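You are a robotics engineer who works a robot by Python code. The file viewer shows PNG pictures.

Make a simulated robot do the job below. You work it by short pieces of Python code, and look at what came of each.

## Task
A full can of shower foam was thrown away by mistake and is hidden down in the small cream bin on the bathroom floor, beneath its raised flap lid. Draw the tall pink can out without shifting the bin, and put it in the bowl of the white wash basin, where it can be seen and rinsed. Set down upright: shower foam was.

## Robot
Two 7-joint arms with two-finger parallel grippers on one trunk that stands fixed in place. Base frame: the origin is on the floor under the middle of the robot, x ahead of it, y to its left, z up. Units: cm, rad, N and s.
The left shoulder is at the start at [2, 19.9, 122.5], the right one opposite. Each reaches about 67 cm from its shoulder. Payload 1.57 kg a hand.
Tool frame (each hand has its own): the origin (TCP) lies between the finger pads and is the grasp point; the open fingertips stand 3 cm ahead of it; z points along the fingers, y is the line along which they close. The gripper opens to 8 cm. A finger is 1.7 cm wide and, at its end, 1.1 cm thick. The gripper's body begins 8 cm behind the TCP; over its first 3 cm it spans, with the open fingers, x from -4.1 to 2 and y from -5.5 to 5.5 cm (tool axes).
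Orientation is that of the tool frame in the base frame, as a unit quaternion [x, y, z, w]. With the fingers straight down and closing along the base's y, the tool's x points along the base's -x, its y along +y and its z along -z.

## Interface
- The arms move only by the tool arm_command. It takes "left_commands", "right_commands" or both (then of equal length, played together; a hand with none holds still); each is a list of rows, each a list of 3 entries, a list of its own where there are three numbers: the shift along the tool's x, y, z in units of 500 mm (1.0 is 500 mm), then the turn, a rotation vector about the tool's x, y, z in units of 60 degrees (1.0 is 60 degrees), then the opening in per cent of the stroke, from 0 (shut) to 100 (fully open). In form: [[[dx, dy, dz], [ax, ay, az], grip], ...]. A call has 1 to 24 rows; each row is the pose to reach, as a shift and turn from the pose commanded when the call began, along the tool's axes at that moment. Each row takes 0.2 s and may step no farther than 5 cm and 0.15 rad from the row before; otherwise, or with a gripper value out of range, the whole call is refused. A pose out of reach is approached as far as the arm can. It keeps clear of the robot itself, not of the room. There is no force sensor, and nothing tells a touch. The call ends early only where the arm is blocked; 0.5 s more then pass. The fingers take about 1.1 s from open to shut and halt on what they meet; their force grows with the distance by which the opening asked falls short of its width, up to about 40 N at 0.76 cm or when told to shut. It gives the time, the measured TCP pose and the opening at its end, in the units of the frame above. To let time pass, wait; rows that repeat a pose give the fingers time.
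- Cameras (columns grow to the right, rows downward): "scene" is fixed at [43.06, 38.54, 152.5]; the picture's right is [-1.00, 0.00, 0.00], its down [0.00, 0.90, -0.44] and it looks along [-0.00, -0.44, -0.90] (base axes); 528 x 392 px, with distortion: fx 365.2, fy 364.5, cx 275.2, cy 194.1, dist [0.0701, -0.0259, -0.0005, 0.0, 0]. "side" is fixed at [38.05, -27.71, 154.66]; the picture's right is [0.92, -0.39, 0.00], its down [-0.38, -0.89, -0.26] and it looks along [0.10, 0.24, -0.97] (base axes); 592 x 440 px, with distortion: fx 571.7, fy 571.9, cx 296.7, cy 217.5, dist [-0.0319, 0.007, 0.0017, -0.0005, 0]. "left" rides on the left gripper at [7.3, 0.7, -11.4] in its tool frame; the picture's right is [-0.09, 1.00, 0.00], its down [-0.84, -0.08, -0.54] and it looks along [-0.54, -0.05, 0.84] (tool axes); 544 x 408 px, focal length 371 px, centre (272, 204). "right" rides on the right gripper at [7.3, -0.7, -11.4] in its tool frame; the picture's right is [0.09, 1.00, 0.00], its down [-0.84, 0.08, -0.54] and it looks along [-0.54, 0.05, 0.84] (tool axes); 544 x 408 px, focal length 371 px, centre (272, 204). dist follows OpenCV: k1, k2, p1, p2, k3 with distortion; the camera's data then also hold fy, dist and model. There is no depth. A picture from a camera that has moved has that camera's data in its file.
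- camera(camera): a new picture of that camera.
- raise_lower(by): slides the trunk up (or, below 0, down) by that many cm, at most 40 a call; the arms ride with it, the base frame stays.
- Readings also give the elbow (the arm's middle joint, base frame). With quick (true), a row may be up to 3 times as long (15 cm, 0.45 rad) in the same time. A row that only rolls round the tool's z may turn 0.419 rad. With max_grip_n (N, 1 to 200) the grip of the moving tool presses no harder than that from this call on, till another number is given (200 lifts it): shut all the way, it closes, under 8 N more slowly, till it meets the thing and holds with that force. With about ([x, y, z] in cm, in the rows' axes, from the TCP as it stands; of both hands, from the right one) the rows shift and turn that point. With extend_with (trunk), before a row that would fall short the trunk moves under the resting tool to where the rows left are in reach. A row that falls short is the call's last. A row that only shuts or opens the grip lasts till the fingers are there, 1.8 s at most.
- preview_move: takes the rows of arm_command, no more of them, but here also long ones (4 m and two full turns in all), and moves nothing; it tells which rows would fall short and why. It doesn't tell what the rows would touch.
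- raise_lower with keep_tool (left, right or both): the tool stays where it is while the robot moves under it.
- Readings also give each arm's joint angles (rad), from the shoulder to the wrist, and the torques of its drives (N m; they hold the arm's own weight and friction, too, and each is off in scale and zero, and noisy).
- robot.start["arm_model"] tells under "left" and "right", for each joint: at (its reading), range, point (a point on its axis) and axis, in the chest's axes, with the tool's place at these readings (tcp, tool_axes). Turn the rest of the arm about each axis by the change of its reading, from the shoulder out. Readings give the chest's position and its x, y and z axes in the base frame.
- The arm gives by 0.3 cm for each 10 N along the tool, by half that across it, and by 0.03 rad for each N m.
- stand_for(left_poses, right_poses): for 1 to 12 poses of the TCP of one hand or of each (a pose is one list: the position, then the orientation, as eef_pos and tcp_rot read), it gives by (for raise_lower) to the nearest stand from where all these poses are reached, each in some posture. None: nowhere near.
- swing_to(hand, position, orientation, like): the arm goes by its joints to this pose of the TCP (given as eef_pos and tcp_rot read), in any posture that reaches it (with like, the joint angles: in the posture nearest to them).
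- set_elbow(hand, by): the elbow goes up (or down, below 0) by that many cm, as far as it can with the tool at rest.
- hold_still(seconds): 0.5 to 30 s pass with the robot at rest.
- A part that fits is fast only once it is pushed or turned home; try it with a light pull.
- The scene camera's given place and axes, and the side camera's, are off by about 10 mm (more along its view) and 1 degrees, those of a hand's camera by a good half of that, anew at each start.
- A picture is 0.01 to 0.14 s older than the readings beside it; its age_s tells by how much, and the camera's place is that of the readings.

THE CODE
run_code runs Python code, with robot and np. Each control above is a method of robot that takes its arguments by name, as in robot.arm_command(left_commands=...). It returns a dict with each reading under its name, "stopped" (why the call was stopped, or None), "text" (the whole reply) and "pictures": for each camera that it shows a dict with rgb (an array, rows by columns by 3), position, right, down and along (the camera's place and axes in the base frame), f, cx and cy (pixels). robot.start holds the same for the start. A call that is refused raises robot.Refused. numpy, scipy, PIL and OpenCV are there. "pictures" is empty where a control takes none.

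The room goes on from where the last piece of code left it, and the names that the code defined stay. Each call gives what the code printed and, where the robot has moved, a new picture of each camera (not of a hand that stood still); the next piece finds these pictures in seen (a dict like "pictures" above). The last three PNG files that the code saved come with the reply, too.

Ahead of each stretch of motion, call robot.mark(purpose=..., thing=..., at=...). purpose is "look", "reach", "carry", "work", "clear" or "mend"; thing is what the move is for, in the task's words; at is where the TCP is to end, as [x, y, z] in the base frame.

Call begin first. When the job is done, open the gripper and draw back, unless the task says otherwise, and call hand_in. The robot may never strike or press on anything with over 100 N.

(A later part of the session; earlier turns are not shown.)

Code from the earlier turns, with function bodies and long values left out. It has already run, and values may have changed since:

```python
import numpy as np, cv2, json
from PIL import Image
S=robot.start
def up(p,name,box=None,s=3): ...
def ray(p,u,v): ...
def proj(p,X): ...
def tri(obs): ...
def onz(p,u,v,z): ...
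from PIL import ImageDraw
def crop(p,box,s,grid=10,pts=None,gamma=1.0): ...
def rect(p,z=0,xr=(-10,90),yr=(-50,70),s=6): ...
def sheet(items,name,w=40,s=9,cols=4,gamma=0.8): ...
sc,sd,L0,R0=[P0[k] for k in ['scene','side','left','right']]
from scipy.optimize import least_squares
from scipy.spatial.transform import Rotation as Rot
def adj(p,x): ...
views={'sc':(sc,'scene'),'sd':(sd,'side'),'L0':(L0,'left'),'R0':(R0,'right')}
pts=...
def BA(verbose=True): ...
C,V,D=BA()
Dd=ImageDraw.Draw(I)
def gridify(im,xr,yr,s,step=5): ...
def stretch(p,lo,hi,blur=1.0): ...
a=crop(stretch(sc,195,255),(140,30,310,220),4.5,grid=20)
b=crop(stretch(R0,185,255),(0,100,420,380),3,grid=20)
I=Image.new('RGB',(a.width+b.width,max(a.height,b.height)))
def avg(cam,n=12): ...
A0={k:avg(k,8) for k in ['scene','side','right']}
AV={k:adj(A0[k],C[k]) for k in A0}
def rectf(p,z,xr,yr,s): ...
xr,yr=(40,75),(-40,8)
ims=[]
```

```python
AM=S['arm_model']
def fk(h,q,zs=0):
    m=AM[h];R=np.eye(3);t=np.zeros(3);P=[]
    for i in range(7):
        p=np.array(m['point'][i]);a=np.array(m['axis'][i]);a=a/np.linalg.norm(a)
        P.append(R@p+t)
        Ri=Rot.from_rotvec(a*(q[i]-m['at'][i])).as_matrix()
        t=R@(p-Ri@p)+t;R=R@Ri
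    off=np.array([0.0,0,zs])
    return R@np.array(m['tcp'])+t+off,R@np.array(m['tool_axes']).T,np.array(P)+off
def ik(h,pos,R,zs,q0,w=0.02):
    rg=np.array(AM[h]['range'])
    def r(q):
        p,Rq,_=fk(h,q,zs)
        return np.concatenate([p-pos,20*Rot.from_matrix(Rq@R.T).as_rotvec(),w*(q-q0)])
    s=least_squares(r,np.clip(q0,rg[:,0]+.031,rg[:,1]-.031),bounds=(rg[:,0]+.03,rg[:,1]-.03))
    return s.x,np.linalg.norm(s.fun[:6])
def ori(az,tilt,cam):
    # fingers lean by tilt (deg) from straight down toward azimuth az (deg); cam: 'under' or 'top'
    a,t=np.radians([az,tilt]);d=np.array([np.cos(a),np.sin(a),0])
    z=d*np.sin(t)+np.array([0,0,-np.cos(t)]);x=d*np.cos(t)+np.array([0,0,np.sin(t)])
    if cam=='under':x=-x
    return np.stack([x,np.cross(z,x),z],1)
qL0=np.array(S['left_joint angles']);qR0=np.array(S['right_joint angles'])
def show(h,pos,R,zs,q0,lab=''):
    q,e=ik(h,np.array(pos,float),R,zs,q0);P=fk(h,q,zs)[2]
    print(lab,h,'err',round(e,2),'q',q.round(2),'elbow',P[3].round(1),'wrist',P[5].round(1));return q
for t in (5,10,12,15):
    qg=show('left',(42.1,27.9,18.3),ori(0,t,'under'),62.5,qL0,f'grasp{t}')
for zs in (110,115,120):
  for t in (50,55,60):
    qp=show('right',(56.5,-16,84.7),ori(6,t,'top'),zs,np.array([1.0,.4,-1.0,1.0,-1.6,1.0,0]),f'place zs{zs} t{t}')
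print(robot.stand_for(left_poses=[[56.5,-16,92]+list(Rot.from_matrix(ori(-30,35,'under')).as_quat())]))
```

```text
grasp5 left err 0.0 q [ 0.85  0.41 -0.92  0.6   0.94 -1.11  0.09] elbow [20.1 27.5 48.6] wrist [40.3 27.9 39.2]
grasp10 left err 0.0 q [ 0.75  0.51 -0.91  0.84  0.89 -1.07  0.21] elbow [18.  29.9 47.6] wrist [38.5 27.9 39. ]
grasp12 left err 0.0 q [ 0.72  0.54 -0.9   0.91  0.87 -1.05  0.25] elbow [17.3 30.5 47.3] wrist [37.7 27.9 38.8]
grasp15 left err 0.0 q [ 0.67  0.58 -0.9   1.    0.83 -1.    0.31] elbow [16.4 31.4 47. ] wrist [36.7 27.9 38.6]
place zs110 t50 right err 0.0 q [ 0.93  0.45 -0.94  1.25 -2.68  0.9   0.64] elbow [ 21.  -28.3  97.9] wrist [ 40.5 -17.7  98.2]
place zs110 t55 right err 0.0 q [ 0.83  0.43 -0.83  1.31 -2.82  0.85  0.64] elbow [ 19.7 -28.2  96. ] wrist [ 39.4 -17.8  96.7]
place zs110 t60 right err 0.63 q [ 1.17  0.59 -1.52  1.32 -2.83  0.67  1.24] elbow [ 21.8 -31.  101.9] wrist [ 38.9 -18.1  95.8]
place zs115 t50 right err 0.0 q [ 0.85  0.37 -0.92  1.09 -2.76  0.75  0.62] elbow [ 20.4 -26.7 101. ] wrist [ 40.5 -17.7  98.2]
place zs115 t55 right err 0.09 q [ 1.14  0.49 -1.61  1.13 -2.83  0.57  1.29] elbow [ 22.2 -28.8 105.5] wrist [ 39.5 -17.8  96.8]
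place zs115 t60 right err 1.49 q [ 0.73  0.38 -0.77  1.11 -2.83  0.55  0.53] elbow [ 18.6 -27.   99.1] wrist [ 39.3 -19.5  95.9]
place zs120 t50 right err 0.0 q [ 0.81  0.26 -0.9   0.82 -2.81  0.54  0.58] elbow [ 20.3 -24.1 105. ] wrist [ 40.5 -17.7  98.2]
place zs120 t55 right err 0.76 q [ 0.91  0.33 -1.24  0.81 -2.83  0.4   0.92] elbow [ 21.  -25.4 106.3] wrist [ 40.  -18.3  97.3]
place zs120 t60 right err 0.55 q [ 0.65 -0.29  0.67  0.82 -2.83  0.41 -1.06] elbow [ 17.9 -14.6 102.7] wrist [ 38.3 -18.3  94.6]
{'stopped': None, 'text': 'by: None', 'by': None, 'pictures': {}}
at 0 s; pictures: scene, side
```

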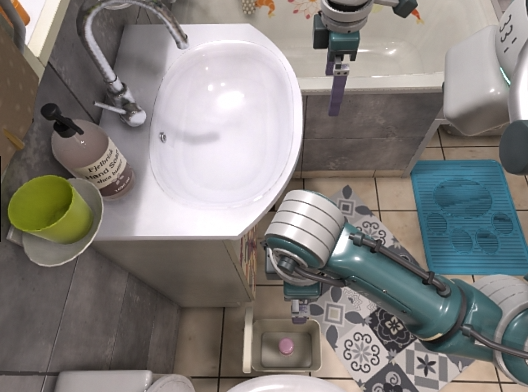

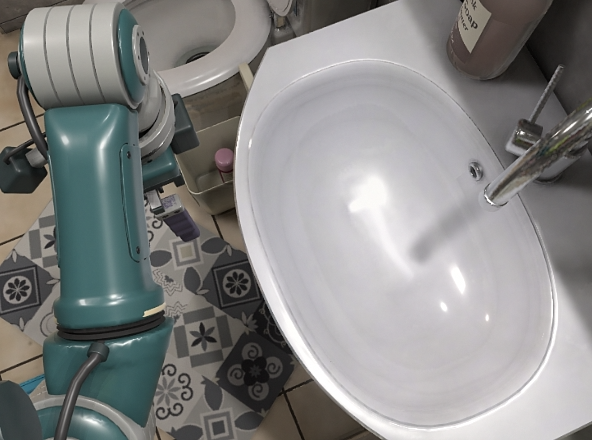

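```python
def ik2(h,pos,R,zs,q0):
    # prefer mid-range joints
    rg=np.array(AM[h]['range']);mid=rg.mean(1);half=(rg[:,1]-rg[:,0])/2
    def r(q):
        p,Rq,_=fk(h,q,zs);u=(q-mid)/half
        return np.concatenate([p-pos,20*Rot.from_matrix(Rq@R.T).as_rotvec(),0.1*u**4,0.01*(q-q0)])
    s=least_squares(r,np.clip(q0,rg[:,0]+.011,rg[:,1]-.011),bounds=(rg[:,0]+.01,rg[:,1]-.01))
    q=s.x;return q,np.linalg.norm(s.fun[:6]),np.minimum(q-rg[:,0],rg[:,1]-q).min()
def show2(h,pos,R,zs,q0,lab=''):
    q,e,m=ik2(h,np.array(pos,float),R,zs,q0);P=fk(h,q,zs)[2]
    print(lab,'err %.2f marg %.2f'%(e,m),'q',q.round(2),'el',P[3].round(0),'wr',P[5].round(0));return q
qs=np.array([1.0,.4,-1.0,1.0,-2.0,1.0,0])
for zs in (105,112,118):
  for az in (10,20,30):
    show2('right',(56.5,-16,84.7),ori(az,54,'top'),zs,qs,f'place zs{zs} az{az}')
    show2('right',(48,-14,100.5),ori(az,54,'top'),zs,qs,f'   over zs{zs} az{az}')
for zs in (112,120):
  for az in (60,75,90):
   for P in ((32,6,zs-20),):
    show2('right',(P[0],P[1],P[2]-7),ori(az,54,'top'),zs,qR0,f'HO R zs{zs} az{az}')
    show2('left',P,ori(az+180,14,'under'),zs,qL0,f'HO L zs{zs} az{az}')
```

```text
place zs105 az10 err 0.00 marg 0.39 q [ 1.35  0.64 -1.56  1.4  -2.47  0.72  0.98] el [ 22. -32. 101.] wr [ 40. -19.  97.]
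   over zs105 az10 err 0.00 marg 0.58 q [ 1.81  0.82 -1.55  1.94 -2.14  1.17  1.07] el [ 20. -36. 109.] wr [ 31. -17. 113.]
place zs105 az20 err 0.00 marg 0.65 q [ 1.29  0.68 -1.43  1.33 -2.21  0.6   0.54] el [ 21. -33. 100.] wr [ 41. -22.  97.]
   over zs105 az20 err 0.00 marg 0.61 q [ 1.7   0.89 -1.41  1.9  -2.03  1.06  0.78] el [ 19. -37. 108.] wr [ 32. -20. 113.]
place zs105 az30 err 0.00 marg 1.07 q [ 1.25  0.68 -1.34  1.21 -1.79  0.56 -0.03] el [ 21. -33.  99.] wr [ 42. -24.  97.]
   over zs105 az30 err 0.00 marg 0.69 q [ 1.61  0.93 -1.3   1.82 -1.84  0.99  0.45] el [ 18. -38. 106.] wr [ 33. -22. 113.]
place zs112 az10 err 0.00 marg 0.20 q [ 1.1   0.56 -1.4   1.23 -2.66  0.61  0.95] el [ 22. -30. 103.] wr [ 40. -19.  97.]
   over zs112 az10 err 0.00 marg 0.47 q [ 1.58  0.84 -1.55  1.99 -2.39  1.11  1.17] el [ 20. -36. 112.] wr [ 31. -17. 113.]
place zs112 az20 err 0.00 marg 0.55 q [ 1.06  0.58 -1.3   1.16 -2.31  0.48  0.44] el [ 21. -31. 102.] wr [ 41. -22.  97.]
   over zs112 az20 err 0.00 marg 0.56 q [ 1.44  0.92 -1.37  1.96 -2.27  0.98  0.85] el [ 19. -37. 110.] wr [ 32. -20. 113.]
place zs112 az30 err 0.00 marg 0.98 q [ 1.09  0.58 -1.31  1.02 -1.69  0.42 -0.25] el [ 21. -31. 103.] wr [ 42. -24.  97.]
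   over zs112 az30 err 0.00 marg 0.63 q [ 1.37  0.96 -1.28  1.88 -2.05  0.86  0.5 ] el [ 18. -38. 110.] wr [ 33. -22. 113.]
place zs118 az10 err 0.00 marg 0.09 q [ 0.86  0.39 -1.09  0.96 -2.77  0.48  0.7 ] el [ 20. -27. 104.] wr [ 40. -19.  97.]
   over zs118 az10 err 0.00 marg 0.25 q [ 1.35  0.83 -1.51  1.97 -2.61  1.06  1.21] el [ 20. -36. 114.] wr [ 31. -17. 113.]
place zs118 az20 err 0.00 marg 0.65 q [ 0.94  0.44 -1.23  0.87 -2.21  0.31  0.2 ] el [ 21. -28. 105.] wr [ 41. -22.  97.]
   over zs118 az20 err 0.00 marg 0.39 q [ 1.12  0.88 -1.21  1.93 -2.47  0.94  0.82] el [ 18. -37. 111.] wr [ 32. -20. 113.]
place zs118 az30 err 0.00 marg 0.63 q [ 0.94  0.39 -1.09  0.66 -1.44  0.4  -0.8 ] el [ 21. -27. 105.] wr [ 42. -24.  97.]
   over zs118 az30 err 0.00 marg 0.64 q [ 1.09  0.92 -1.15  1.86 -2.22  0.79  0.48] el [ 17. -38. 111.] wr [ 33. -22. 113.]
HO R zs112 az60 err 0.00 marg 0.27 q [ 0.38  0.37 -0.89  2.05 -2.59  1.01  0.02] el [ 12. -27.  91.] wr [24. -9. 97.]
HO L zs112 az60 err 0.00 marg 0.60 q [ 1.61  0.54 -1.6   1.73  1.79 -1.4  -0.92] el [ 24.  30. 113.] wr [ 35.  10. 112.]
HO R zs112 az75 err 0.00 marg 0.61 q [ 0.71  0.53 -1.15  1.9  -2.11  0.77 -0.21] el [ 17. -30.  96.] wr [ 28. -10.  97.]
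HO L zs112 az75 err 0.00 marg 0.64 q [ 1.59  0.58 -1.58  1.81  1.73 -1.37 -0.62] el [ 23.  31. 112.] wr [ 33.  11. 112.]
HO R zs112 az90 err 0.00 marg 0.83 q [ 0.88  0.51 -1.25  1.68 -1.59  0.79 -0.74] el [ 20. -29.  99.] wr [ 32. -11.  97.]
HO L zs112 az90 err 0.00 marg 0.63 q [ 1.58  0.61 -1.57  1.89  1.65 -1.34 -0.3 ] el [ 23.  31. 112.] wr [ 32.  11. 112.]
HO R zs120 az60 err 0.00 marg 0.27 q [ 0.38  0.37 -0.89  2.05 -2.59  1.01  0.02] el [ 12. -27.  99.] wr [ 24.  -9. 105.]
HO L zs120 az60 err 0.00 marg 0.60 q [ 1.61  0.54 -1.6   1.73  1.79 -1.4  -0.92] el [ 24.  30. 121.] wr [ 35.  10. 120.]
HO R zs120 az75 err 0.00 marg 0.61 q [ 0.71  0.53 -1.15  1.9  -2.11  0.77 -0.21] el [ 17. -30. 104.] wr [ 28. -10. 105.]
HO L zs120 az75 err 0.00 marg 0.64 q [ 1.59  0.58 -1.58  1.81  1.73 -1.37 -0.62] el [ 23.  31. 120.] wr [ 33.  11. 120.]
HO R zs120 az90 err 0.00 marg 0.83 q [ 0.88  0.51 -1.25  1.68 -1.59  0.79 -0.74] el [ 20. -29. 107.] wr [ 32. -11. 105.]
HO L zs120 az90 err 0.00 marg 0.63 q [ 1.58  0.61 -1.57  1.89  1.65 -1.34 -0.3 ] el [ 23.  31. 120.] wr [ 32.  11. 120.]
at 0 s; pictures: none, as the robot has not moved
```

```python
from scipy.spatial.transform import Slerp
cur=dict(S)
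def pose(h,r=None):
    r=r or cur
    return np.array(r[h+'_eef_pos'],float),Rot.from_quat(r[h+'_tcp_rot']).as_matrix()
def rows(h,path,ref=None):
    p0,R0_=ref or pose(h);out=[]
    for p,R,g in path:
        out.append([[float(v) for v in R0_.T@(np.array(p)-p0)/50],[float(v) for v in Rot.from_matrix(R0_.T@R).as_rotvec()/np.radians(60)],float(g)])
    return out
def ease(n,a=0.25,b=0.25):
    t=(np.arange(n)+.5)/n;v=np.minimum(1,np.minimum(t/a if a else 9,(1-t)/b if b else 9));v=np.maximum(v,.05)*np.ones(n)
    return np.cumsum(v)/v.sum()
def line(p0,R0_,p1,R1,n,g0,g1=None,a=.25,b=.25):
    g1=g0 if g1 is None else g1
    sl=Slerp([0,1],Rot.from_matrix([R0_,R1]))
    return [(np.array(p0)+(np.array(p1)-np.array(p0))*s,sl(min(s,1)).as_matrix(),g0+(g1-g0)*min(s,1)) for s in ease(n,a,b)]
def steps(h,path):
    p,R=pose(h);m=[0,0]
    for q,Q,g in path:
        m=[max(m[0],np.linalg.norm(q-p)),max(m[1],Rot.from_matrix(R.T@Q).magnitude())];p,R=q,Q
    return np.round(m,3)
def track(h,path,zs,q0,every=3):
    q=np.array(q0,float);rg=np.array(AM[h]['range'])
    for i,(p,R,g) in enumerate(path):
        q,e=ik(h,p,R,zs,q);P=fk(h,q,zs)[2]
        if i%every==0 or i==len(path)-1: print(i,'e%.2f m%.2f'%(e,np.minimum(q-rg[:,0],rg[:,1]-q).min()),q.round(2),'el',P[3].round(0),'wr',P[5].round(0))
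    return q
def go(r):
    global cur
    cur={**cur,**r};print(r['text']);return r
TL=12;AZ=75;TR=54
RG=ori(0,TL,'under');RH=ori(AZ,TR,'top')
waitR=np.array([33,7,122.53-22.7])-12*RH[:,2]
print(waitR)
pr=line(*pose('right'),waitR,RH,19,100,a=.2,b=.2)
pl=line(*pose('left'),(41.5,27.7,93.5),RG,19,100,a=.2,b=.2)
print(steps('right',pr),steps('left',pl))
track('right',pr,122.53,qR0);track('left',pl,122.53,qL0,9)
print(robot.preview_move(left_commands=rows('left',pl),right_commands=rows('right',pr))['text'])
# hand camera housing corner, bath edge
for u,v in [(404,17),(417,4),(392,7)]:
    o,d=ray(V['sc'],u,v)
    for y in (-6.6,-9.2): print((o+d*(y-o[1])/d[1]-S['right_eef_pos']).round(1),end=' ')
    print()
print('bath foot',onz(V['sc'],360,170,0),onz(V['sc'],360,177,0))
for z in (50,55,60): print(onz(V['sc'],360,92,z),onz(V['sc'],440,92,z))
```

```text
[ 30.48733193  -2.37740491 106.88342303]
[0.406 0.131] [0.514 0.014]
0 e0.00 m0.11 [ 1.42  0.37 -1.19  1.66 -1.68  1.9  -1.88] el [ 25. -26. 120.] wr [ 34.  -7. 127.]
3 e0.00 m0.15 [ 1.37  0.4  -1.13  1.64 -1.62  1.85 -1.71] el [ 25. -27. 119.] wr [ 35.  -9. 127.]
6 e0.00 m0.26 [ 1.28  0.49 -1.03  1.68 -1.53  1.75 -1.42] el [ 24. -29. 117.] wr [ 36. -12. 126.]
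9 e0.00 m0.43 [ 1.15  0.59 -0.94  1.8  -1.48  1.58 -1.11] el [ 22. -32. 115.] wr [ 34. -15. 124.]
12 e0.00 m0.54 [ 1.    0.71 -0.85  1.98 -1.51  1.36 -0.77] el [ 19. -34. 114.] wr [ 32. -18. 122.]
15 e0.00 m0.33 [ 0.83  0.81 -0.79  2.18 -1.64  1.13 -0.37] el [ 16. -36. 112.] wr [ 28. -19. 120.]
18 e0.00 m0.25 [ 0.76  0.84 -0.77  2.26 -1.75  1.05 -0.18] el [ 15. -36. 111.] wr [ 26. -19. 119.]
0 e0.00 m0.08 [ 1.11  0.67 -0.8   1.36  1.1  -1.93  0.46] el [ 21.  33. 115.] wr [ 41.  26. 122.]
9 e0.00 m0.27 [ 0.96  0.75 -0.79  1.47  1.04 -1.73  0.47] el [ 18.  35. 113.] wr [ 39.  27. 118.]
18 e0.00 m0.46 [ 0.83  0.8  -0.79  1.52  0.97 -1.54  0.47] el [ 17.  36. 112.] wr [ 37.  28. 114.]
every row is in reach
[-7.8  0.5 12.3] [-8.7 -2.1 10.2] 
[-8.9  0.5 14.1] [-9.9 -2.1 12.2] 
[-5.8  0.5 13.8] [-6.6 -2.1 11.8] 
bath foot [  6.31 -51.47   0.  ] [  6.65 -47.63   0.  ]
[ 15.38 -54.75  50.  ] [-12.47 -54.11  50.  ]
[ 16.7  -50.27  55.  ] [ -9.8  -49.66  55.  ]
[ 18.03 -45.78  60.  ] [ -7.12 -45.21  60.  ]
at 0 s; pictures: scene, side
```

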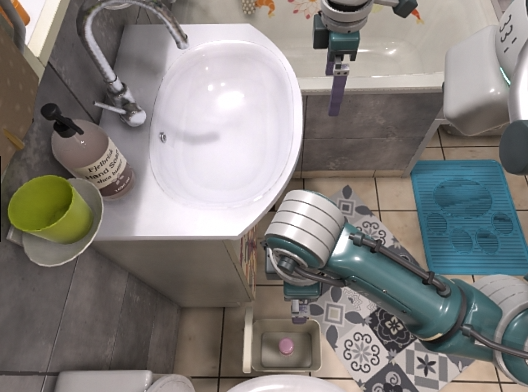

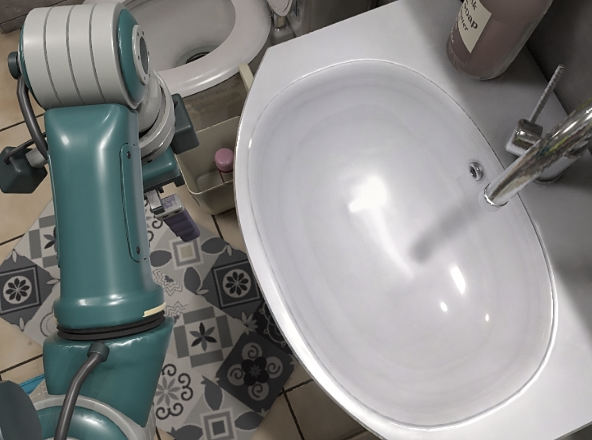

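```python
robot.mark(purpose='reach',thing='tall pink can of shower foam',at=[42.1,27.9,18.4])
r=go(robot.arm_command(left_commands=rows('left',pl),right_commands=rows('right',pr)))
```

```text
t: 4.2
left_eef_pos: [41.6, 27.71, 93.68]
left_tcp_rot: [0.0, 0.995, 0.001, 0.101]
left_grip_width: 8.0
left_joint angles: [0.918, 0.841, -0.922, 1.508, 1.044, -1.487, 0.506]
left_joint torques: [6.47, 0.79, 4.52, 2.22, -0.21, 0.49, -0.18]
left_elbow: [17.05, 36.39, 112.86]
right_eef_pos: [30.5, -2.31, 106.92]
right_tcp_rot: [0.706, 0.544, 0.359, -0.277]
right_grip_width: 8.0
right_joint angles: [1.018, 0.963, -1.082, 2.265, -1.679, 0.843, -0.143]
right_joint torques: [5.01, 1.07, 2.46, 2.43, 0.22, -0.7, 0.06]
right_elbow: [15.69, -38.22, 115.34]
left joints allow a turn about the tool's z of: [3.491, -3.665]
right joints allow a turn about the tool's z of: [3.142, -2.793]
trunk travel left (down, up): [-60.0, 64.0]
chest position: [0.09, -0.02, 122.54]
chest axes: [[1.0, 0.0, 0.0], [0.0, 1.0, 0.0], [0.0, 0.0, 1.0]]
at 4 s; pictures: scene, right, left, side
```

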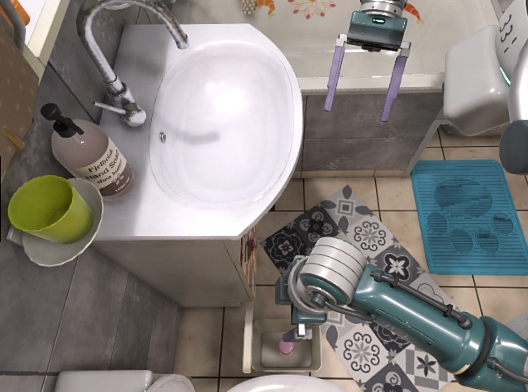

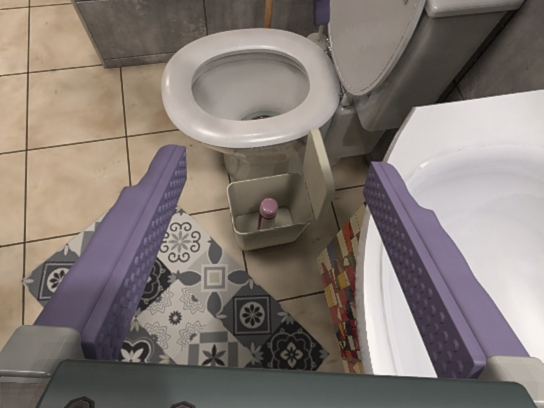

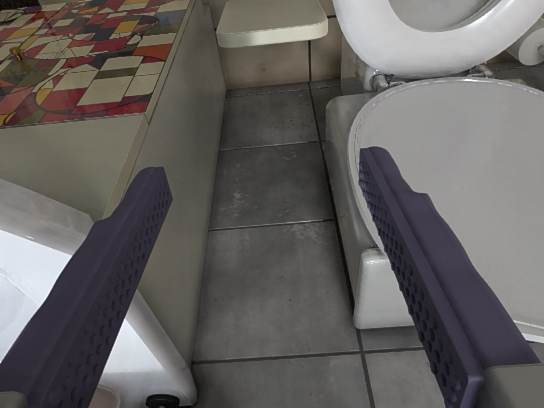

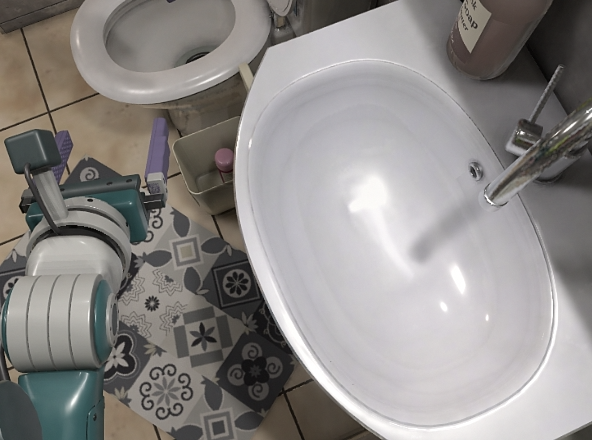

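```python
P1=dict(seen)
r=go(robot.raise_lower(by=-40))
```

```text
t: 9.8
left_eef_pos: [41.6, 27.79, 53.7]
left_tcp_rot: [0.0, 0.995, 0.0, 0.101]
left_grip_width: 8.0
left_joint angles: [0.906, 0.834, -0.899, 1.51, 1.035, -1.499, 0.501]
left_joint torques: [6.47, 0.63, 4.46, 2.35, -0.26, 0.49, -0.18]
left_elbow: [16.74, 36.2, 72.82]
right_eef_pos: [30.34, -2.43, 67.06]
right_tcp_rot: [0.706, 0.544, 0.359, -0.277]
right_grip_width: 8.0
right_joint angles: [1.021, 0.963, -1.086, 2.267, -1.677, 0.843, -0.141]
right_joint torques: [4.3, 0.84, 2.57, 2.37, 0.02, -0.85, 0.02]
right_elbow: [15.94, -37.89, 75.69]
trunk travel left (down, up): [-20.0, 104.0]
chest position: [-0.09, -0.02, 82.53]
chest axes: [[1.0, 0.0, 0.0], [0.0, 1.0, 0.0], [0.0, 0.0, 1.0]]
at 10 s; pictures: scene, right, left, side
```

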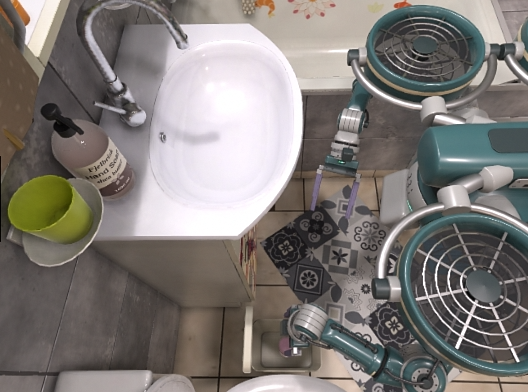

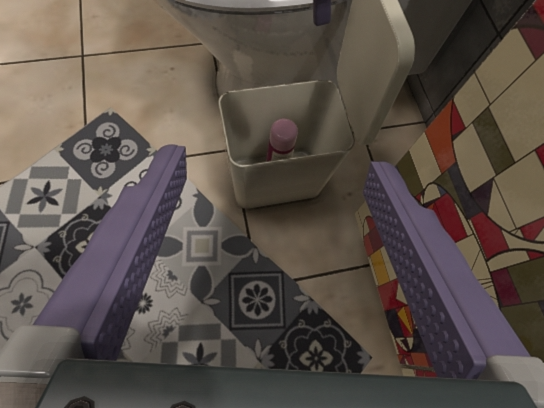

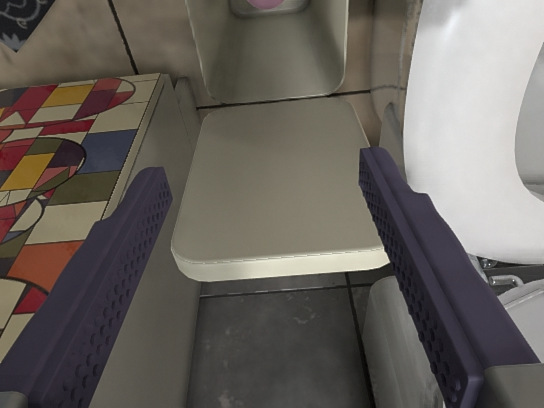

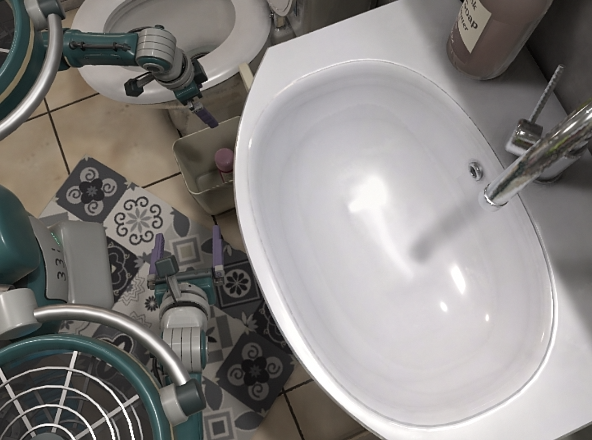

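```python
P2=dict(seen)
r=go(robot.raise_lower(by=-20))
```

```text
t: 12.8
left_eef_pos: [41.65, 27.75, 33.77]
left_tcp_rot: [0.0, 0.995, 0.0, 0.101]
left_grip_width: 8.0
left_joint angles: [0.908, 0.836, -0.902, 1.51, 1.037, -1.494, 0.501]
left_joint torques: [6.24, 0.94, 4.35, 2.34, -0.2, 0.57, -0.17]
left_elbow: [16.9, 36.59, 52.93]
right_eef_pos: [30.46, -2.52, 46.99]
right_tcp_rot: [0.706, 0.544, 0.359, -0.277]
right_grip_width: 8.0
right_joint angles: [1.016, 0.963, -1.087, 2.265, -1.681, 0.84, -0.147]
right_joint torques: [4.59, 1.22, 2.11, 2.29, -0.02, -0.82, 0.06]
right_elbow: [16.08, -37.98, 55.8]
trunk travel left (down, up): [0.0, 124.0]
chest position: [-0.1, 0.07, 62.82]
chest axes: [[1.0, 0.0, 0.0001], [0.0, 1.0, 0.0001], [-0.0001, -0.0001, 1.0]]
at 13 s; pictures: scene, right, left, side
```

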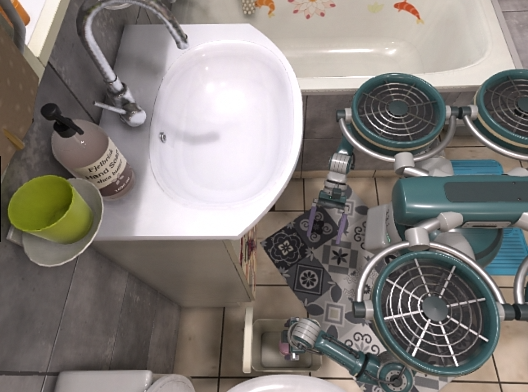

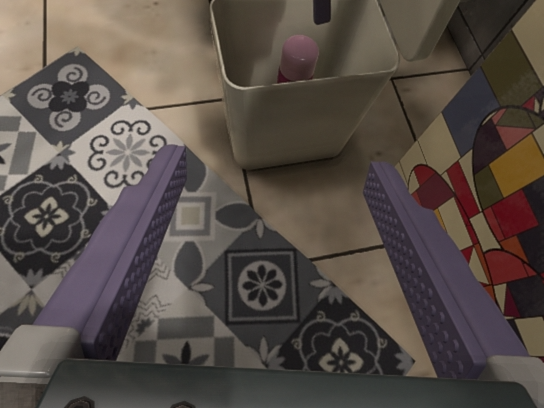

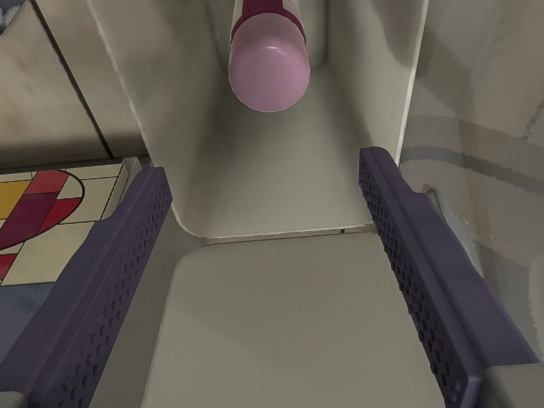

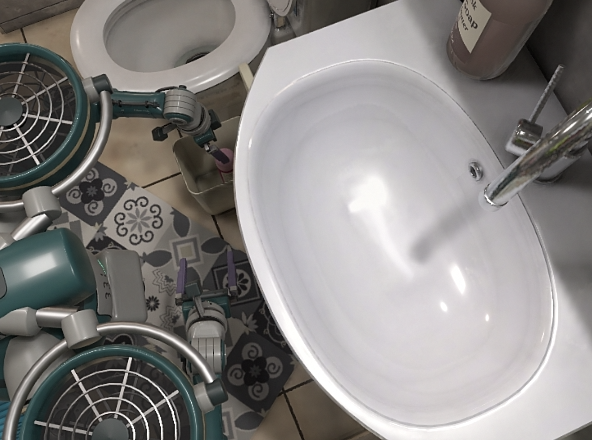

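```python
P3=dict(seen)
for n,Pk in (('1',P1),('2',P2),('3',P3)):
    views['R'+n]=(Pk['right'],'right');views['L'+n]=(Pk['left'],'left')
Vn={k:adj(p,C[c]) for k,(p,c) in views.items()}
it=[]
for k in ('R1','R2','R3'):
    for n in ('sq','fl2','matc','can'):
        u,v=proj(Vn[k],D[n][0])[0];it.append((views[k][0],u,v,k+n))
sheet(it,'a.png')
def circ(c,r,z,n=36):
    a=np.linspace(0,2*np.pi,n,endpoint=False);return np.stack([c[0]+r*np.cos(a),c[1]+r*np.sin(a),np.full(n,z)],1)
def canpts(c,top,r=2.45,zs=(0.4,4,8,20.5)):
    return np.vstack([circ(c,r,top-d) for d in zs])
cp=canpts((42.14,27.87),21.08)
a=crop(P3['left'],(200,0,340,130),6,pts=proj(Vn['L3'],cp),gamma=.7);b=crop(P3['right'],(250,0,350,130),6,pts=proj(Vn['R3'],cp),gamma=.7)
I=Image.new('RGB',(a.width+b.width,a.height));I.paste(a,(0,0));I.paste(b,(a.width,0));I.save('b.png')
sheet([(P3['left'],163,167,'Ltip1'),(P3['left'],172,199,'Ltip1b'),(P3['left'],360,149,'Ltip2'),(P3['left'],359,182,'Ltip2b'),
(P3['right'],186,147,'Rtip1'),(P3['right'],187,179,'Rtip1b'),(P3['right'],371,162,'Rtip2'),(P3['right'],364,193,'Rtip2b')],'c.png',gamma=.6)
for h,k in (('left','L3'),('right','R3')):
    p,R=pose(h)
    T=np.array([[.85,-4,3],[-.85,-4,3],[.85,4,3],[-.85,4,3]])@R.T+p
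    print(h,proj(Vn[k],T).round(1).tolist(),proj(views[k][0],T).round(1).tolist())
```

```text
left [[176.4, 153.8], [185.2, 187.8], [364.7, 137.1], [363.1, 172.9]] [[176.7, 153.2], [185.4, 187.5], [366.0, 137.2], [364.2, 173.2]]
right [[183.7, 139.9], [185.1, 174.8], [366.7, 155.4], [358.4, 188.7]] [[182.8, 137.8], [184.2, 173.9], [372.2, 154.1], [363.2, 188.5]]
at 13 s; pictures: a.png, b.png, c.png
```

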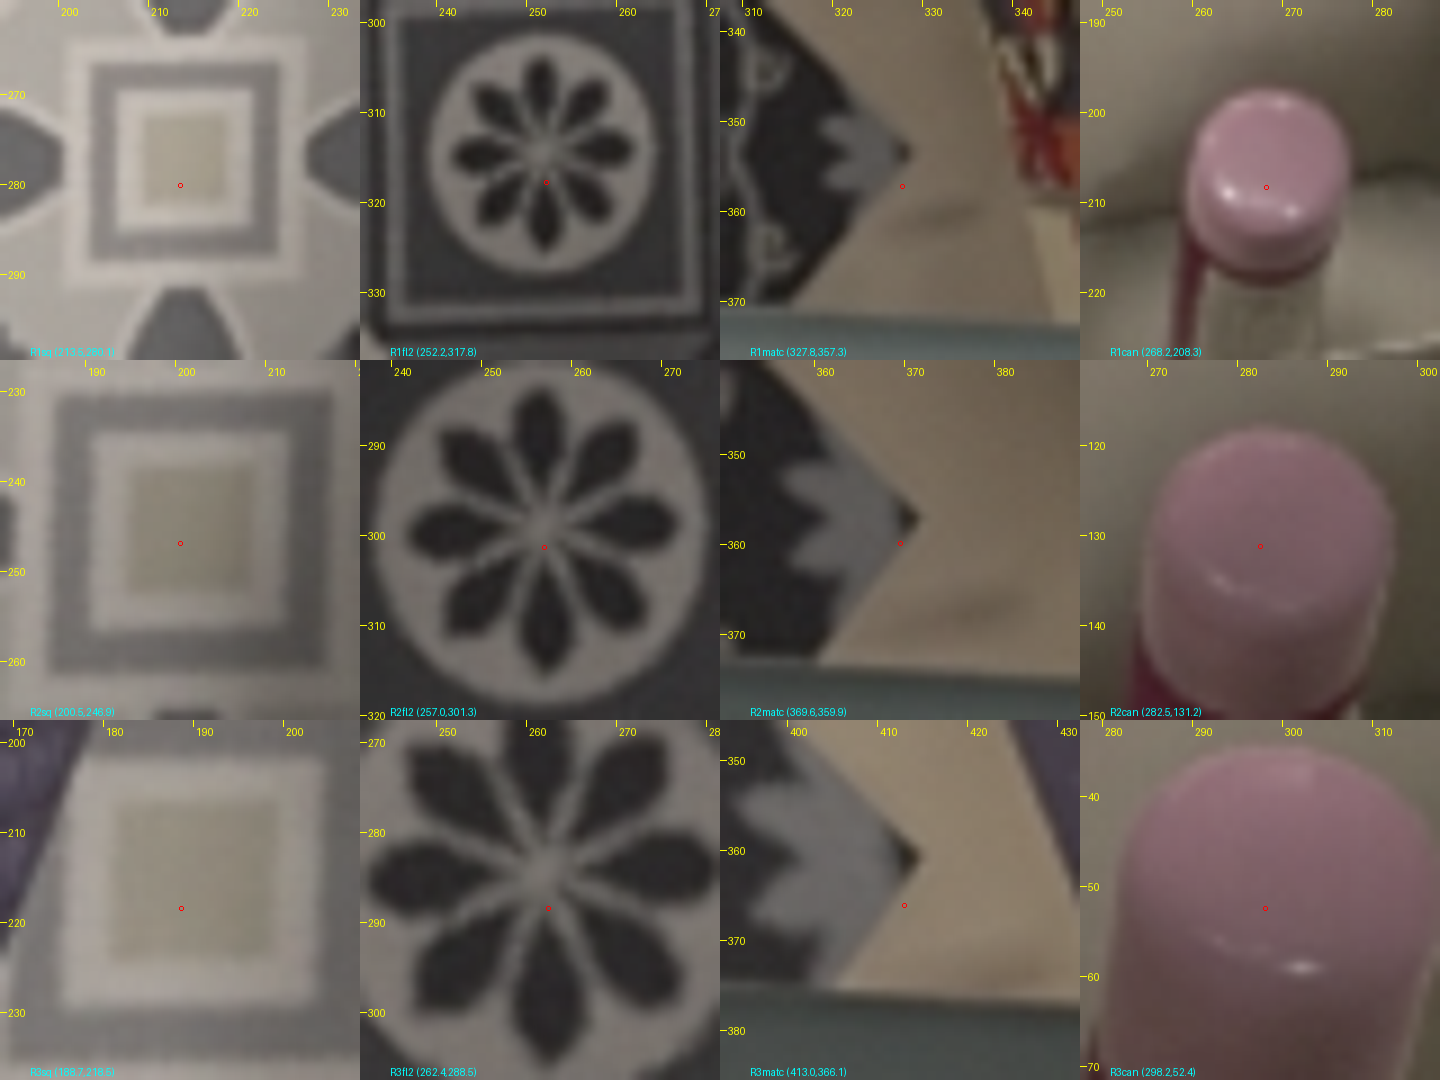

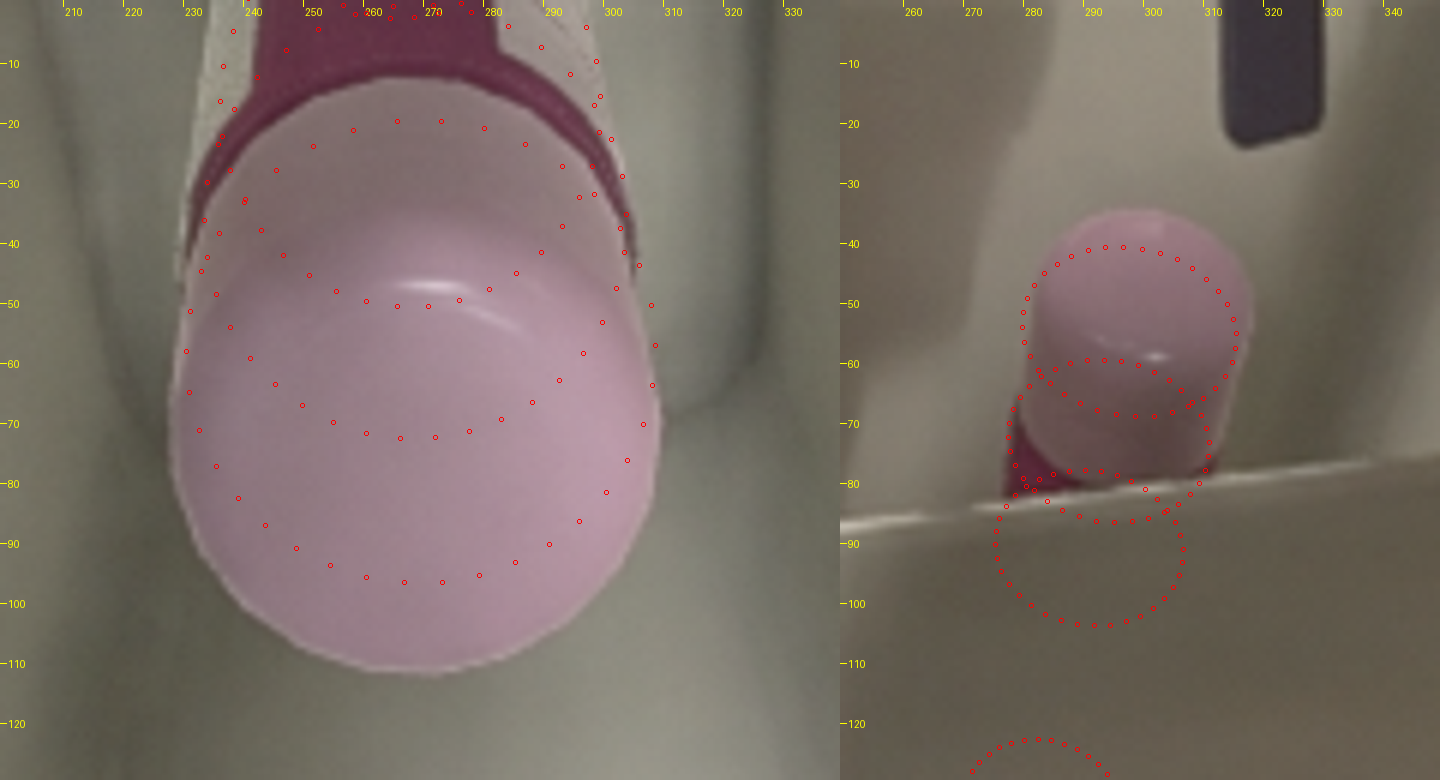

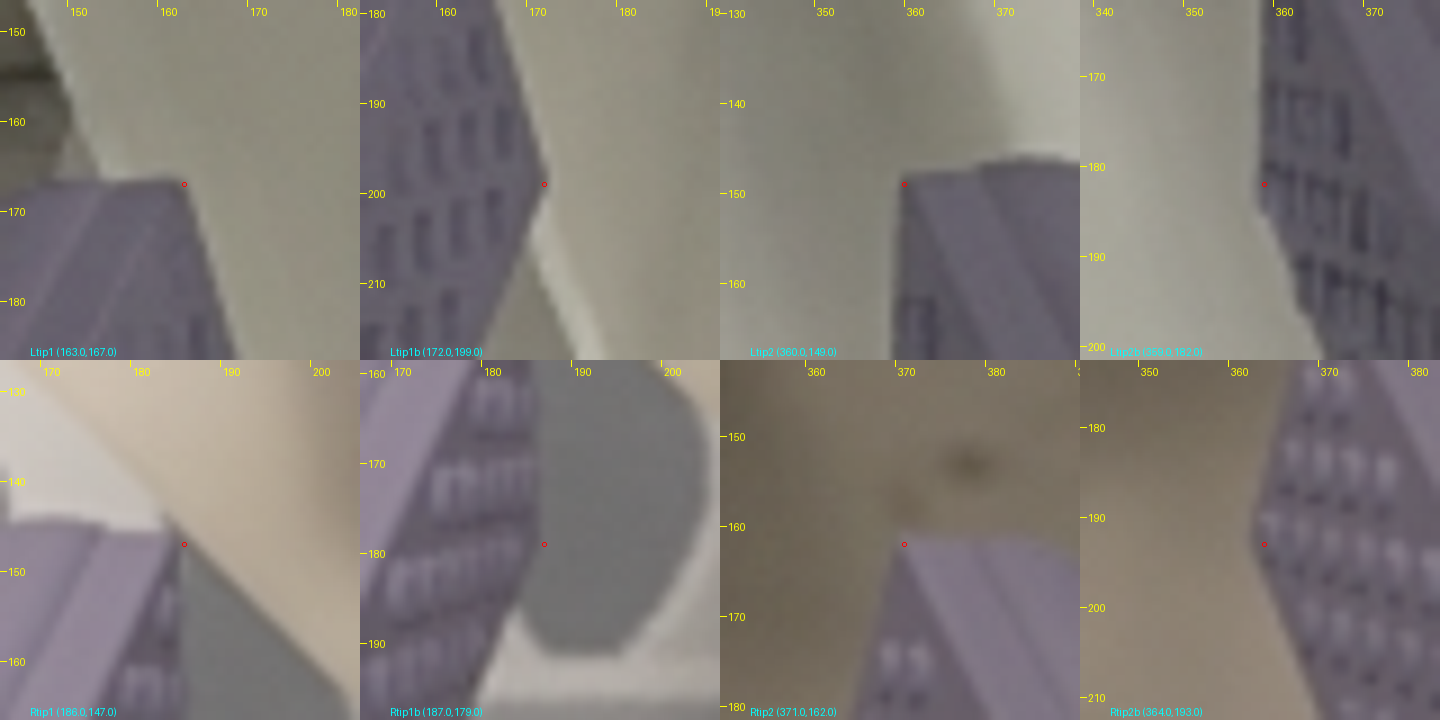

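```python
pts['sq'][0].update({'R1':(213.7,277.3),'R2':(201.7,245.5),'R3':(190,215.3)})
pts['fl2'][0].update({'R1':(251.8,314.3),'R2':(256.8,299),'R3':(261.6,284.7)})
pts['matc'][0].update({'R1':(329.3,353.5),'R2':(372,357),'R3':(415,360.8)})
pts['can'][0].update({'R1':(268.5,205.3),'R2':(284.3,128.8),'R3':(299.8,47.5),'L3':(268.7,73)})
for h,k,uv in (('left','L0',[(163,166.5),(172.3,198.5),(359.7,148.3),(358.3,183)]),('right','R0',[(185.7,145.8),(186.3,179),(370.5,161),(362.7,192.5)])):
    p,R=pose(h,S)
    T=np.array([[.8,-4,3],[-.8,-4,3],[.8,4,3],[-.8,4,3]])@R.T+p
    for i in range(4): pts[f'{h}tip{i}']=({k:uv[i]},tuple(T[i]),.1)
C,V,D=BA()
can=D['can'][0]
cp=canpts(can,can[2]+.4,2.45,(0.6,4.6,8,20.5))
a=crop(P3['left'],(200,0,340,130),6,pts=proj(V['L3'],cp),gamma=.7);b=crop(P3['right'],(250,0,350,130),6,pts=proj(V['R3'],cp),gamma=.7)
I=Image.new('RGB',(a.width+b.width,a.height));I.paste(a,(0,0));I.paste(b,(a.width,0));I.save('a.png')
def rimpts(z,x0=31,x1=53,y0=20.3,y1=35.5):
    t=np.linspace(0,1,14)
    return np.vstack([np.stack([x0+(x1-x0)*t,np.full(14,y),np.full(14,z)],1) for y in (y0,y1)]+[np.stack([np.full(14,x),y0+(y1-y0)*t,np.full(14,z)],1) for x in (x0,x1)])
rp=rimpts(24)
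a=crop(P2['right'],(200,60,380,220),4,pts=proj(V['R2'],rp),gamma=.7);b=crop(P3['right'],(190,0,420,160),4,pts=proj(V['R3'],rp),gamma=.7)
c_=crop(P3['left'],(40,0,450,260),2.5,pts=proj(V['L3'],rp),gamma=.7,grid=20);d_=crop(P1['side'],(160,100,260,230),5,pts=proj(V['sd'],rp),gamma=.7)
I=Image.new('RGB',(a.width+b.width,a.height+c_.height));I.paste(a,(0,0));I.paste(b,(a.width,0));I.paste(c_,(0,a.height));I.paste(d_,(c_.width,a.height));I.save('b.png')
```

```text
cost 29.78330224384486
scene [ 0.37 -1.28  0.19] [-0.02 -1.46  0.06]
side [ 0.11 -0.77 -0.16] [0.05 0.14 0.24]
left [ 0.26 -0.79  0.7 ] [-0.46 -0.03  0.15]
right [-0.14  0.06 -0.32] [0.1  0.16 0.24]
cross1 [67.11 37.4  -0.  ] ('sc', array([0.6, 0.1])) ('L0', array([0. , 0.5]))
sq [23.28 14.77  0.27] ('sc', array([-0.3, -0.2])) ('sd', array([ 0.2, -0.2])) ('R1', array([0.1, 0.7])) ('R2', array([-0.4, -1. ])) ('R3', array([-0. ,  0.3]))
matc [ 53.62 -14.65   0.23] ('L0', array([0.2, 0.2])) ('R0', array([ 0. , -0.1])) ('R1', array([-0.6,  0.6])) ('R2', array([-0.6, -1.1])) ('R3', array([0.7, 0.5]))
fl [ 42.31 -12.49   0.25] ('L0', array([-0.2,  0.1])) ('R0', array([ 0.3, -0. ]))
fl2 [32.94  1.15  0.28] ('sd', array([ 0.2, -0.7])) ('R0', array([ 0.3, -2.8])) ('R1', array([-0.,  1.])) ('R2', array([-0.1, -0.7])) ('R3', array([0.9, 0.3]))
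bc [51.59 13.34 86.6 ] ('sc', array([0.2, 0. ])) ('sd', array([ 0.1, -0. ]))
ov [ 70.71 -12.56  82.4 ] ('sc', array([-0. , -0.1])) ('sd', array([0. , 0.1])) ('R0', array([0.1, 0. ]))
gr [ 4.718e+01 -4.276e+01 -3.000e-02] ('L0', array([-0.3, -0. ])) ('R0', array([0.3, 0.1]))
gr2 [ 4.721e+01 -3.016e+01  1.000e-02] ('L0', array([ 0.1, -0.1])) ('R0', array([-0.1,  0.1]))
wh2 [  5.38 -18.16   0.43] ('sc', array([-0.7,  1. ])) ('sd', array([-0.2,  0.5]))
dsq [ 14.77 -31.67   0.26] ('sc', array([ 0.1, -0.3])) ('sd', array([-0. , -0.1]))
can [42.36 28.   21.27] ('sc', array([-0.1,  0.1])) ('sd', array([-0.3,  0.6])) ('L0', array([ 0.3, -0.5])) ('R0', array([ 0.2, -0.3])) ('R1', array([-0.2,  0.9])) ('R2', array([-0.9, -0.5])) ('R3', array([0.1, 0.8])) ('L3', array([0.2, 0.7]))
rtip [ 34.28  -2.65 102.63] ('sc', array([ 0. , -0.3]))
ltip [ 34.26 -12.05 102.7 ] ('sd', array([-0.1, -0.1]))
lefttip0 [39.89 21.97 98.09] ('L0', array([-0.1, -0.2]))
lefttip1 [41.45 21.97 98.08] ('L0', array([-0. , -0.1]))
lefttip2 [39.85 29.95 98.09] ('L0', array([-0. , -0.1]))
lefttip3 [41.45 29.95 98.09] ('L0', array([-0. , -0.1]))
righttip0 [ 33.44 -11.16 102.78] ('R0', array([0., 0.]))
righttip1 [ 35.06 -11.19 102.8 ] ('R0', array([ 0.1, -0. ]))
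righttip2 [ 33.45  -3.09 102.79] ('R0', array([-0.1, -0. ]))
righttip3 [ 35.06  -3.08 102.8 ] ('R0', array([-0.1, -0.1]))
at 13 s; pictures: a.png, b.png
```

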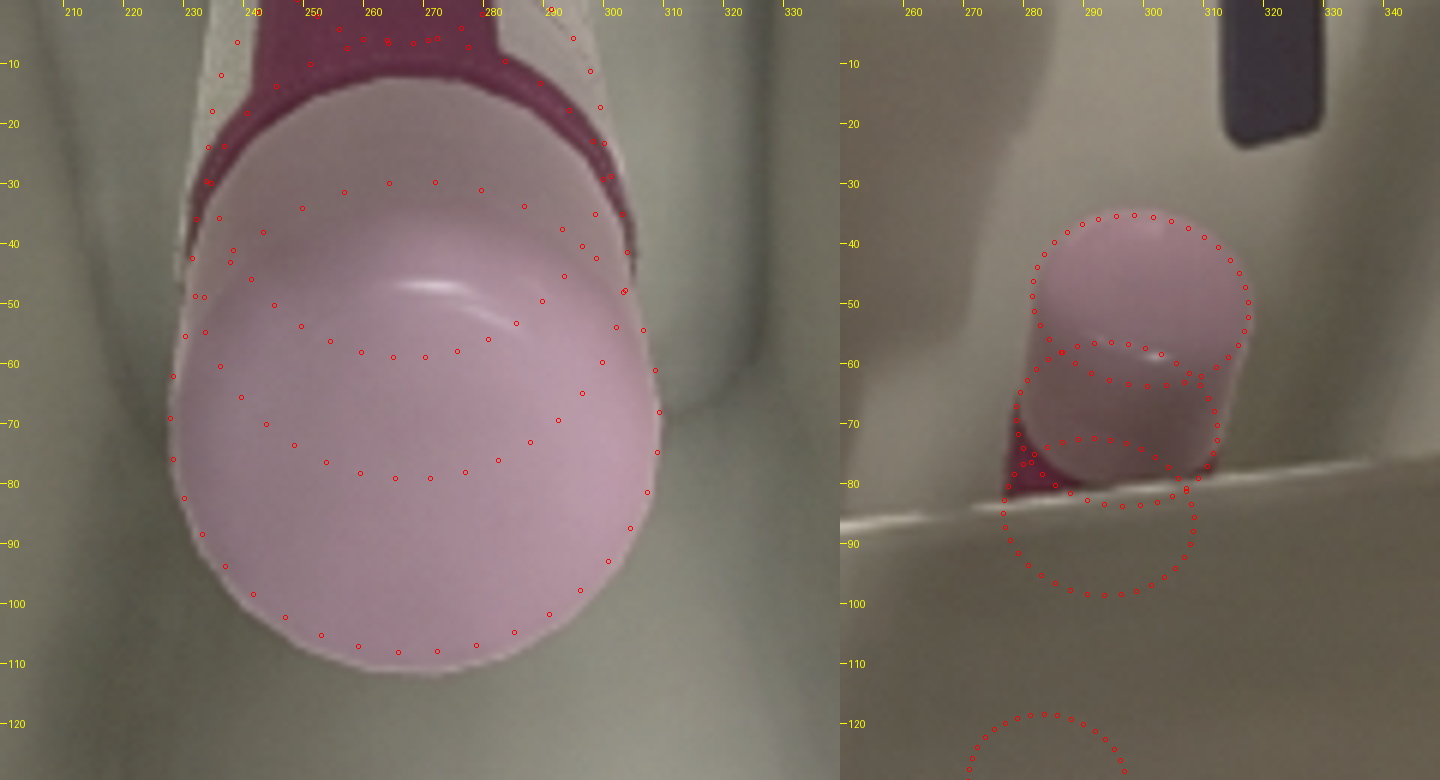

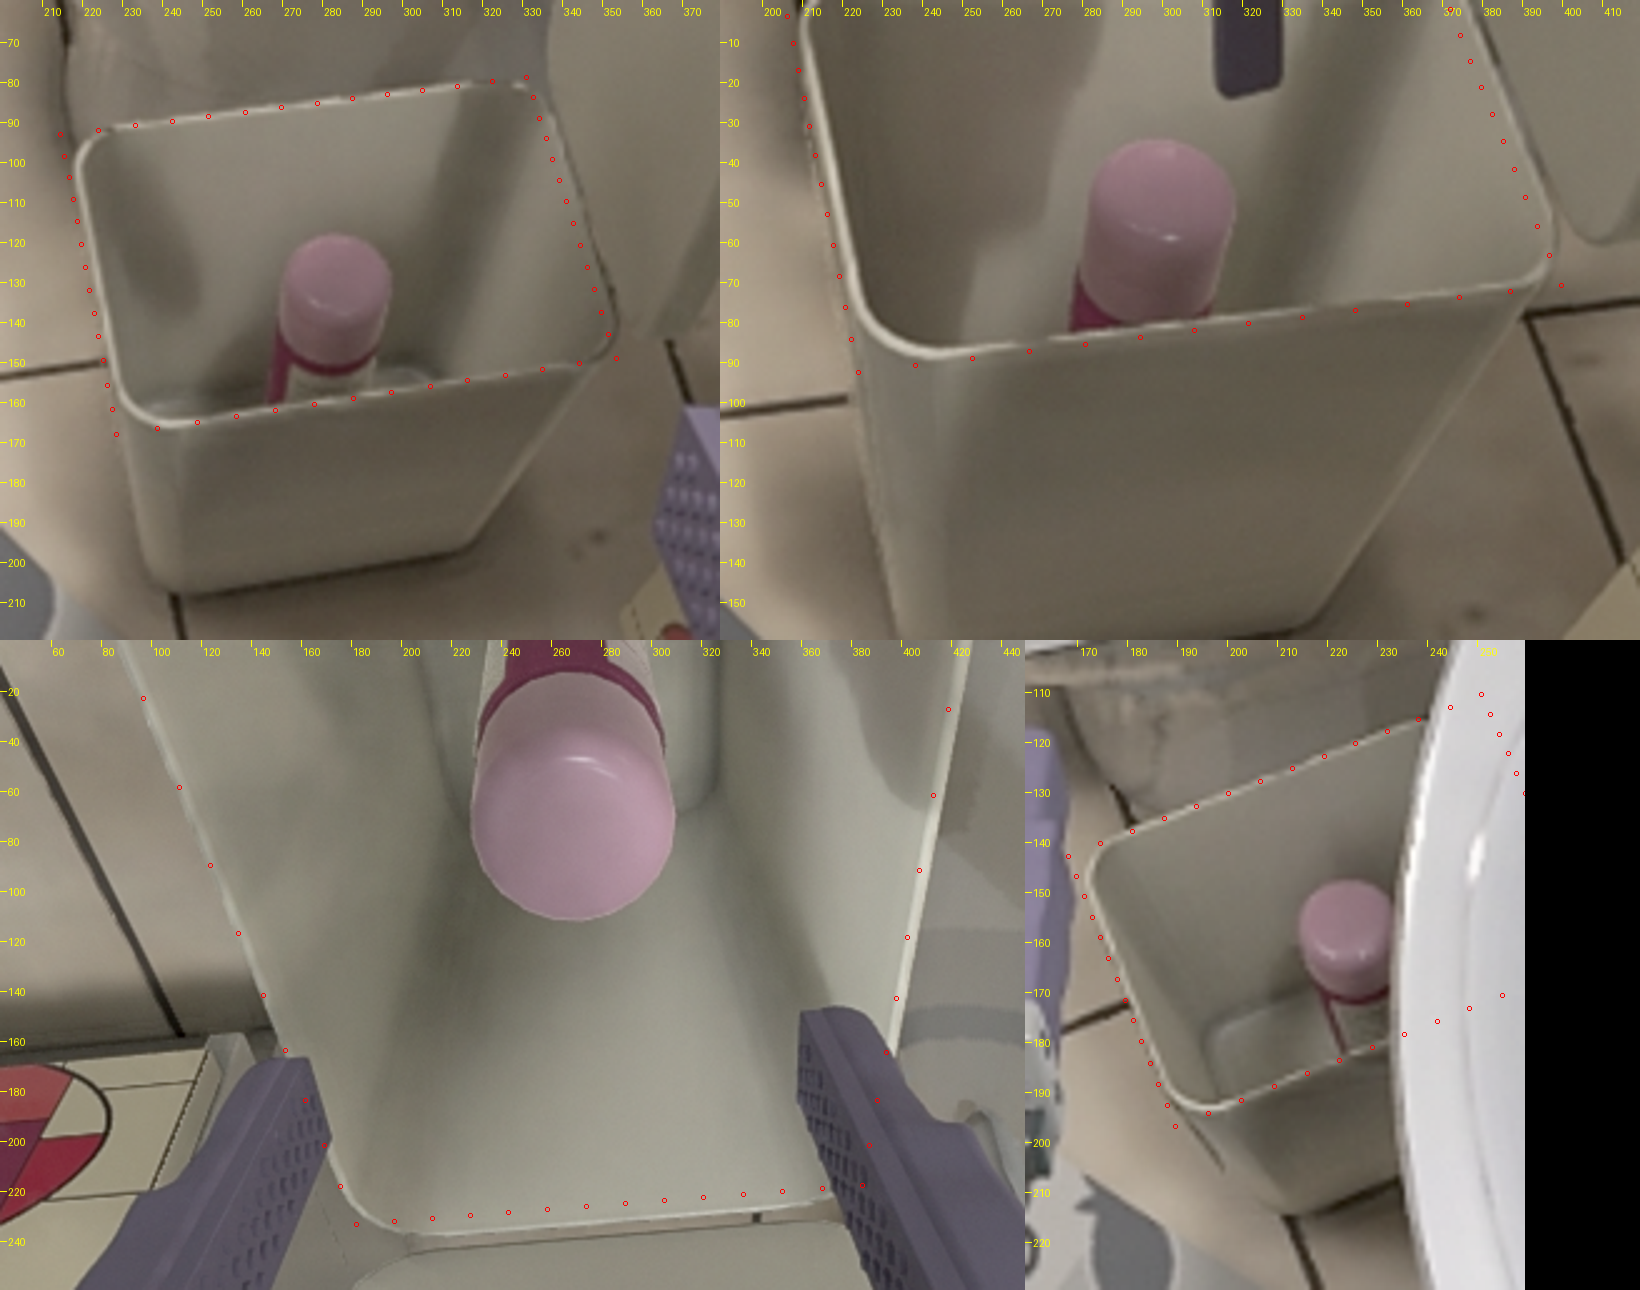

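```python
G=np.array([42.4,28.0,18.7])
p0,R0_=pose('left')
ss=ease(9,.25,.4);sl=Slerp([0,1],Rot.from_matrix([R0_,RG]))
path=[]
for s in ss:
    k=min(1,s*2);p=p0+(G-p0)*np.array([k,k,s]);path.append((p,sl(k).as_matrix(),100))
print(steps('left',path),robot.preview_move(left_commands=rows('left',path))['text'])
track('left',path,62.6,cur['left_joint angles'])
robot.mark(purpose='reach',thing='tall pink can of shower foam',at=G.tolist())
r=go(robot.arm_command(left_commands=rows('left',path)))
```

```text
[2.48e+00 2.00e-03] every row is in reach
0 e0.00 m0.52 [ 0.9   0.83 -0.91  1.49  1.03 -1.48  0.49] el [17. 36. 53.] wr [37. 28. 54.]
3 e0.00 m0.72 [ 0.82  0.74 -0.95  1.28  0.96 -1.28  0.42] el [17. 34. 51.] wr [38. 28. 47.]
6 e0.00 m0.93 [ 0.76  0.6  -0.98  0.99  0.93 -1.07  0.31] el [18. 32. 48.] wr [38. 28. 41.]
8 e0.00 m0.87 [ 0.76  0.56 -0.99  0.9   0.93 -1.02  0.27] el [18. 31. 48.] wr [38. 28. 39.]
t: 14.9
left_eef_pos: [42.45, 27.86, 18.52]
left_tcp_rot: [0.0, 0.994, 0.0, 0.107]
left_grip_width: 8.0
left_joint angles: [0.745, 0.552, -0.965, 0.899, 0.911, -1.023, 0.262]
left_joint torques: [6.85, 1.1, 2.87, 3.29, -0.21, 0.43, -0.08]
left_elbow: [17.45, 30.53, 48.17]
right_eef_pos: [30.46, -2.53, 47.0]
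right_tcp_rot: [0.706, 0.544, 0.359, -0.277]
right_grip_width: 8.0
right_joint angles: [1.018, 0.963, -1.087, 2.265, -1.681, 0.841, -0.145]
right_joint torques: [4.62, 1.34, 2.62, 2.67, 0.15, -0.76, 0.07]
right_elbow: [16.08, -37.98, 55.8]
left joints allow a turn about the tool's z of: [3.316, -3.665]
trunk travel left (down, up): [0.0, 124.0]
chest position: [-0.11, 0.05, 62.82]
chest axes: [[1.0, 0.0, 0.0], [0.0, 1.0, -0.0001], [0.0, 0.0001, 1.0]]
at 15 s; pictures: scene, left, side
```

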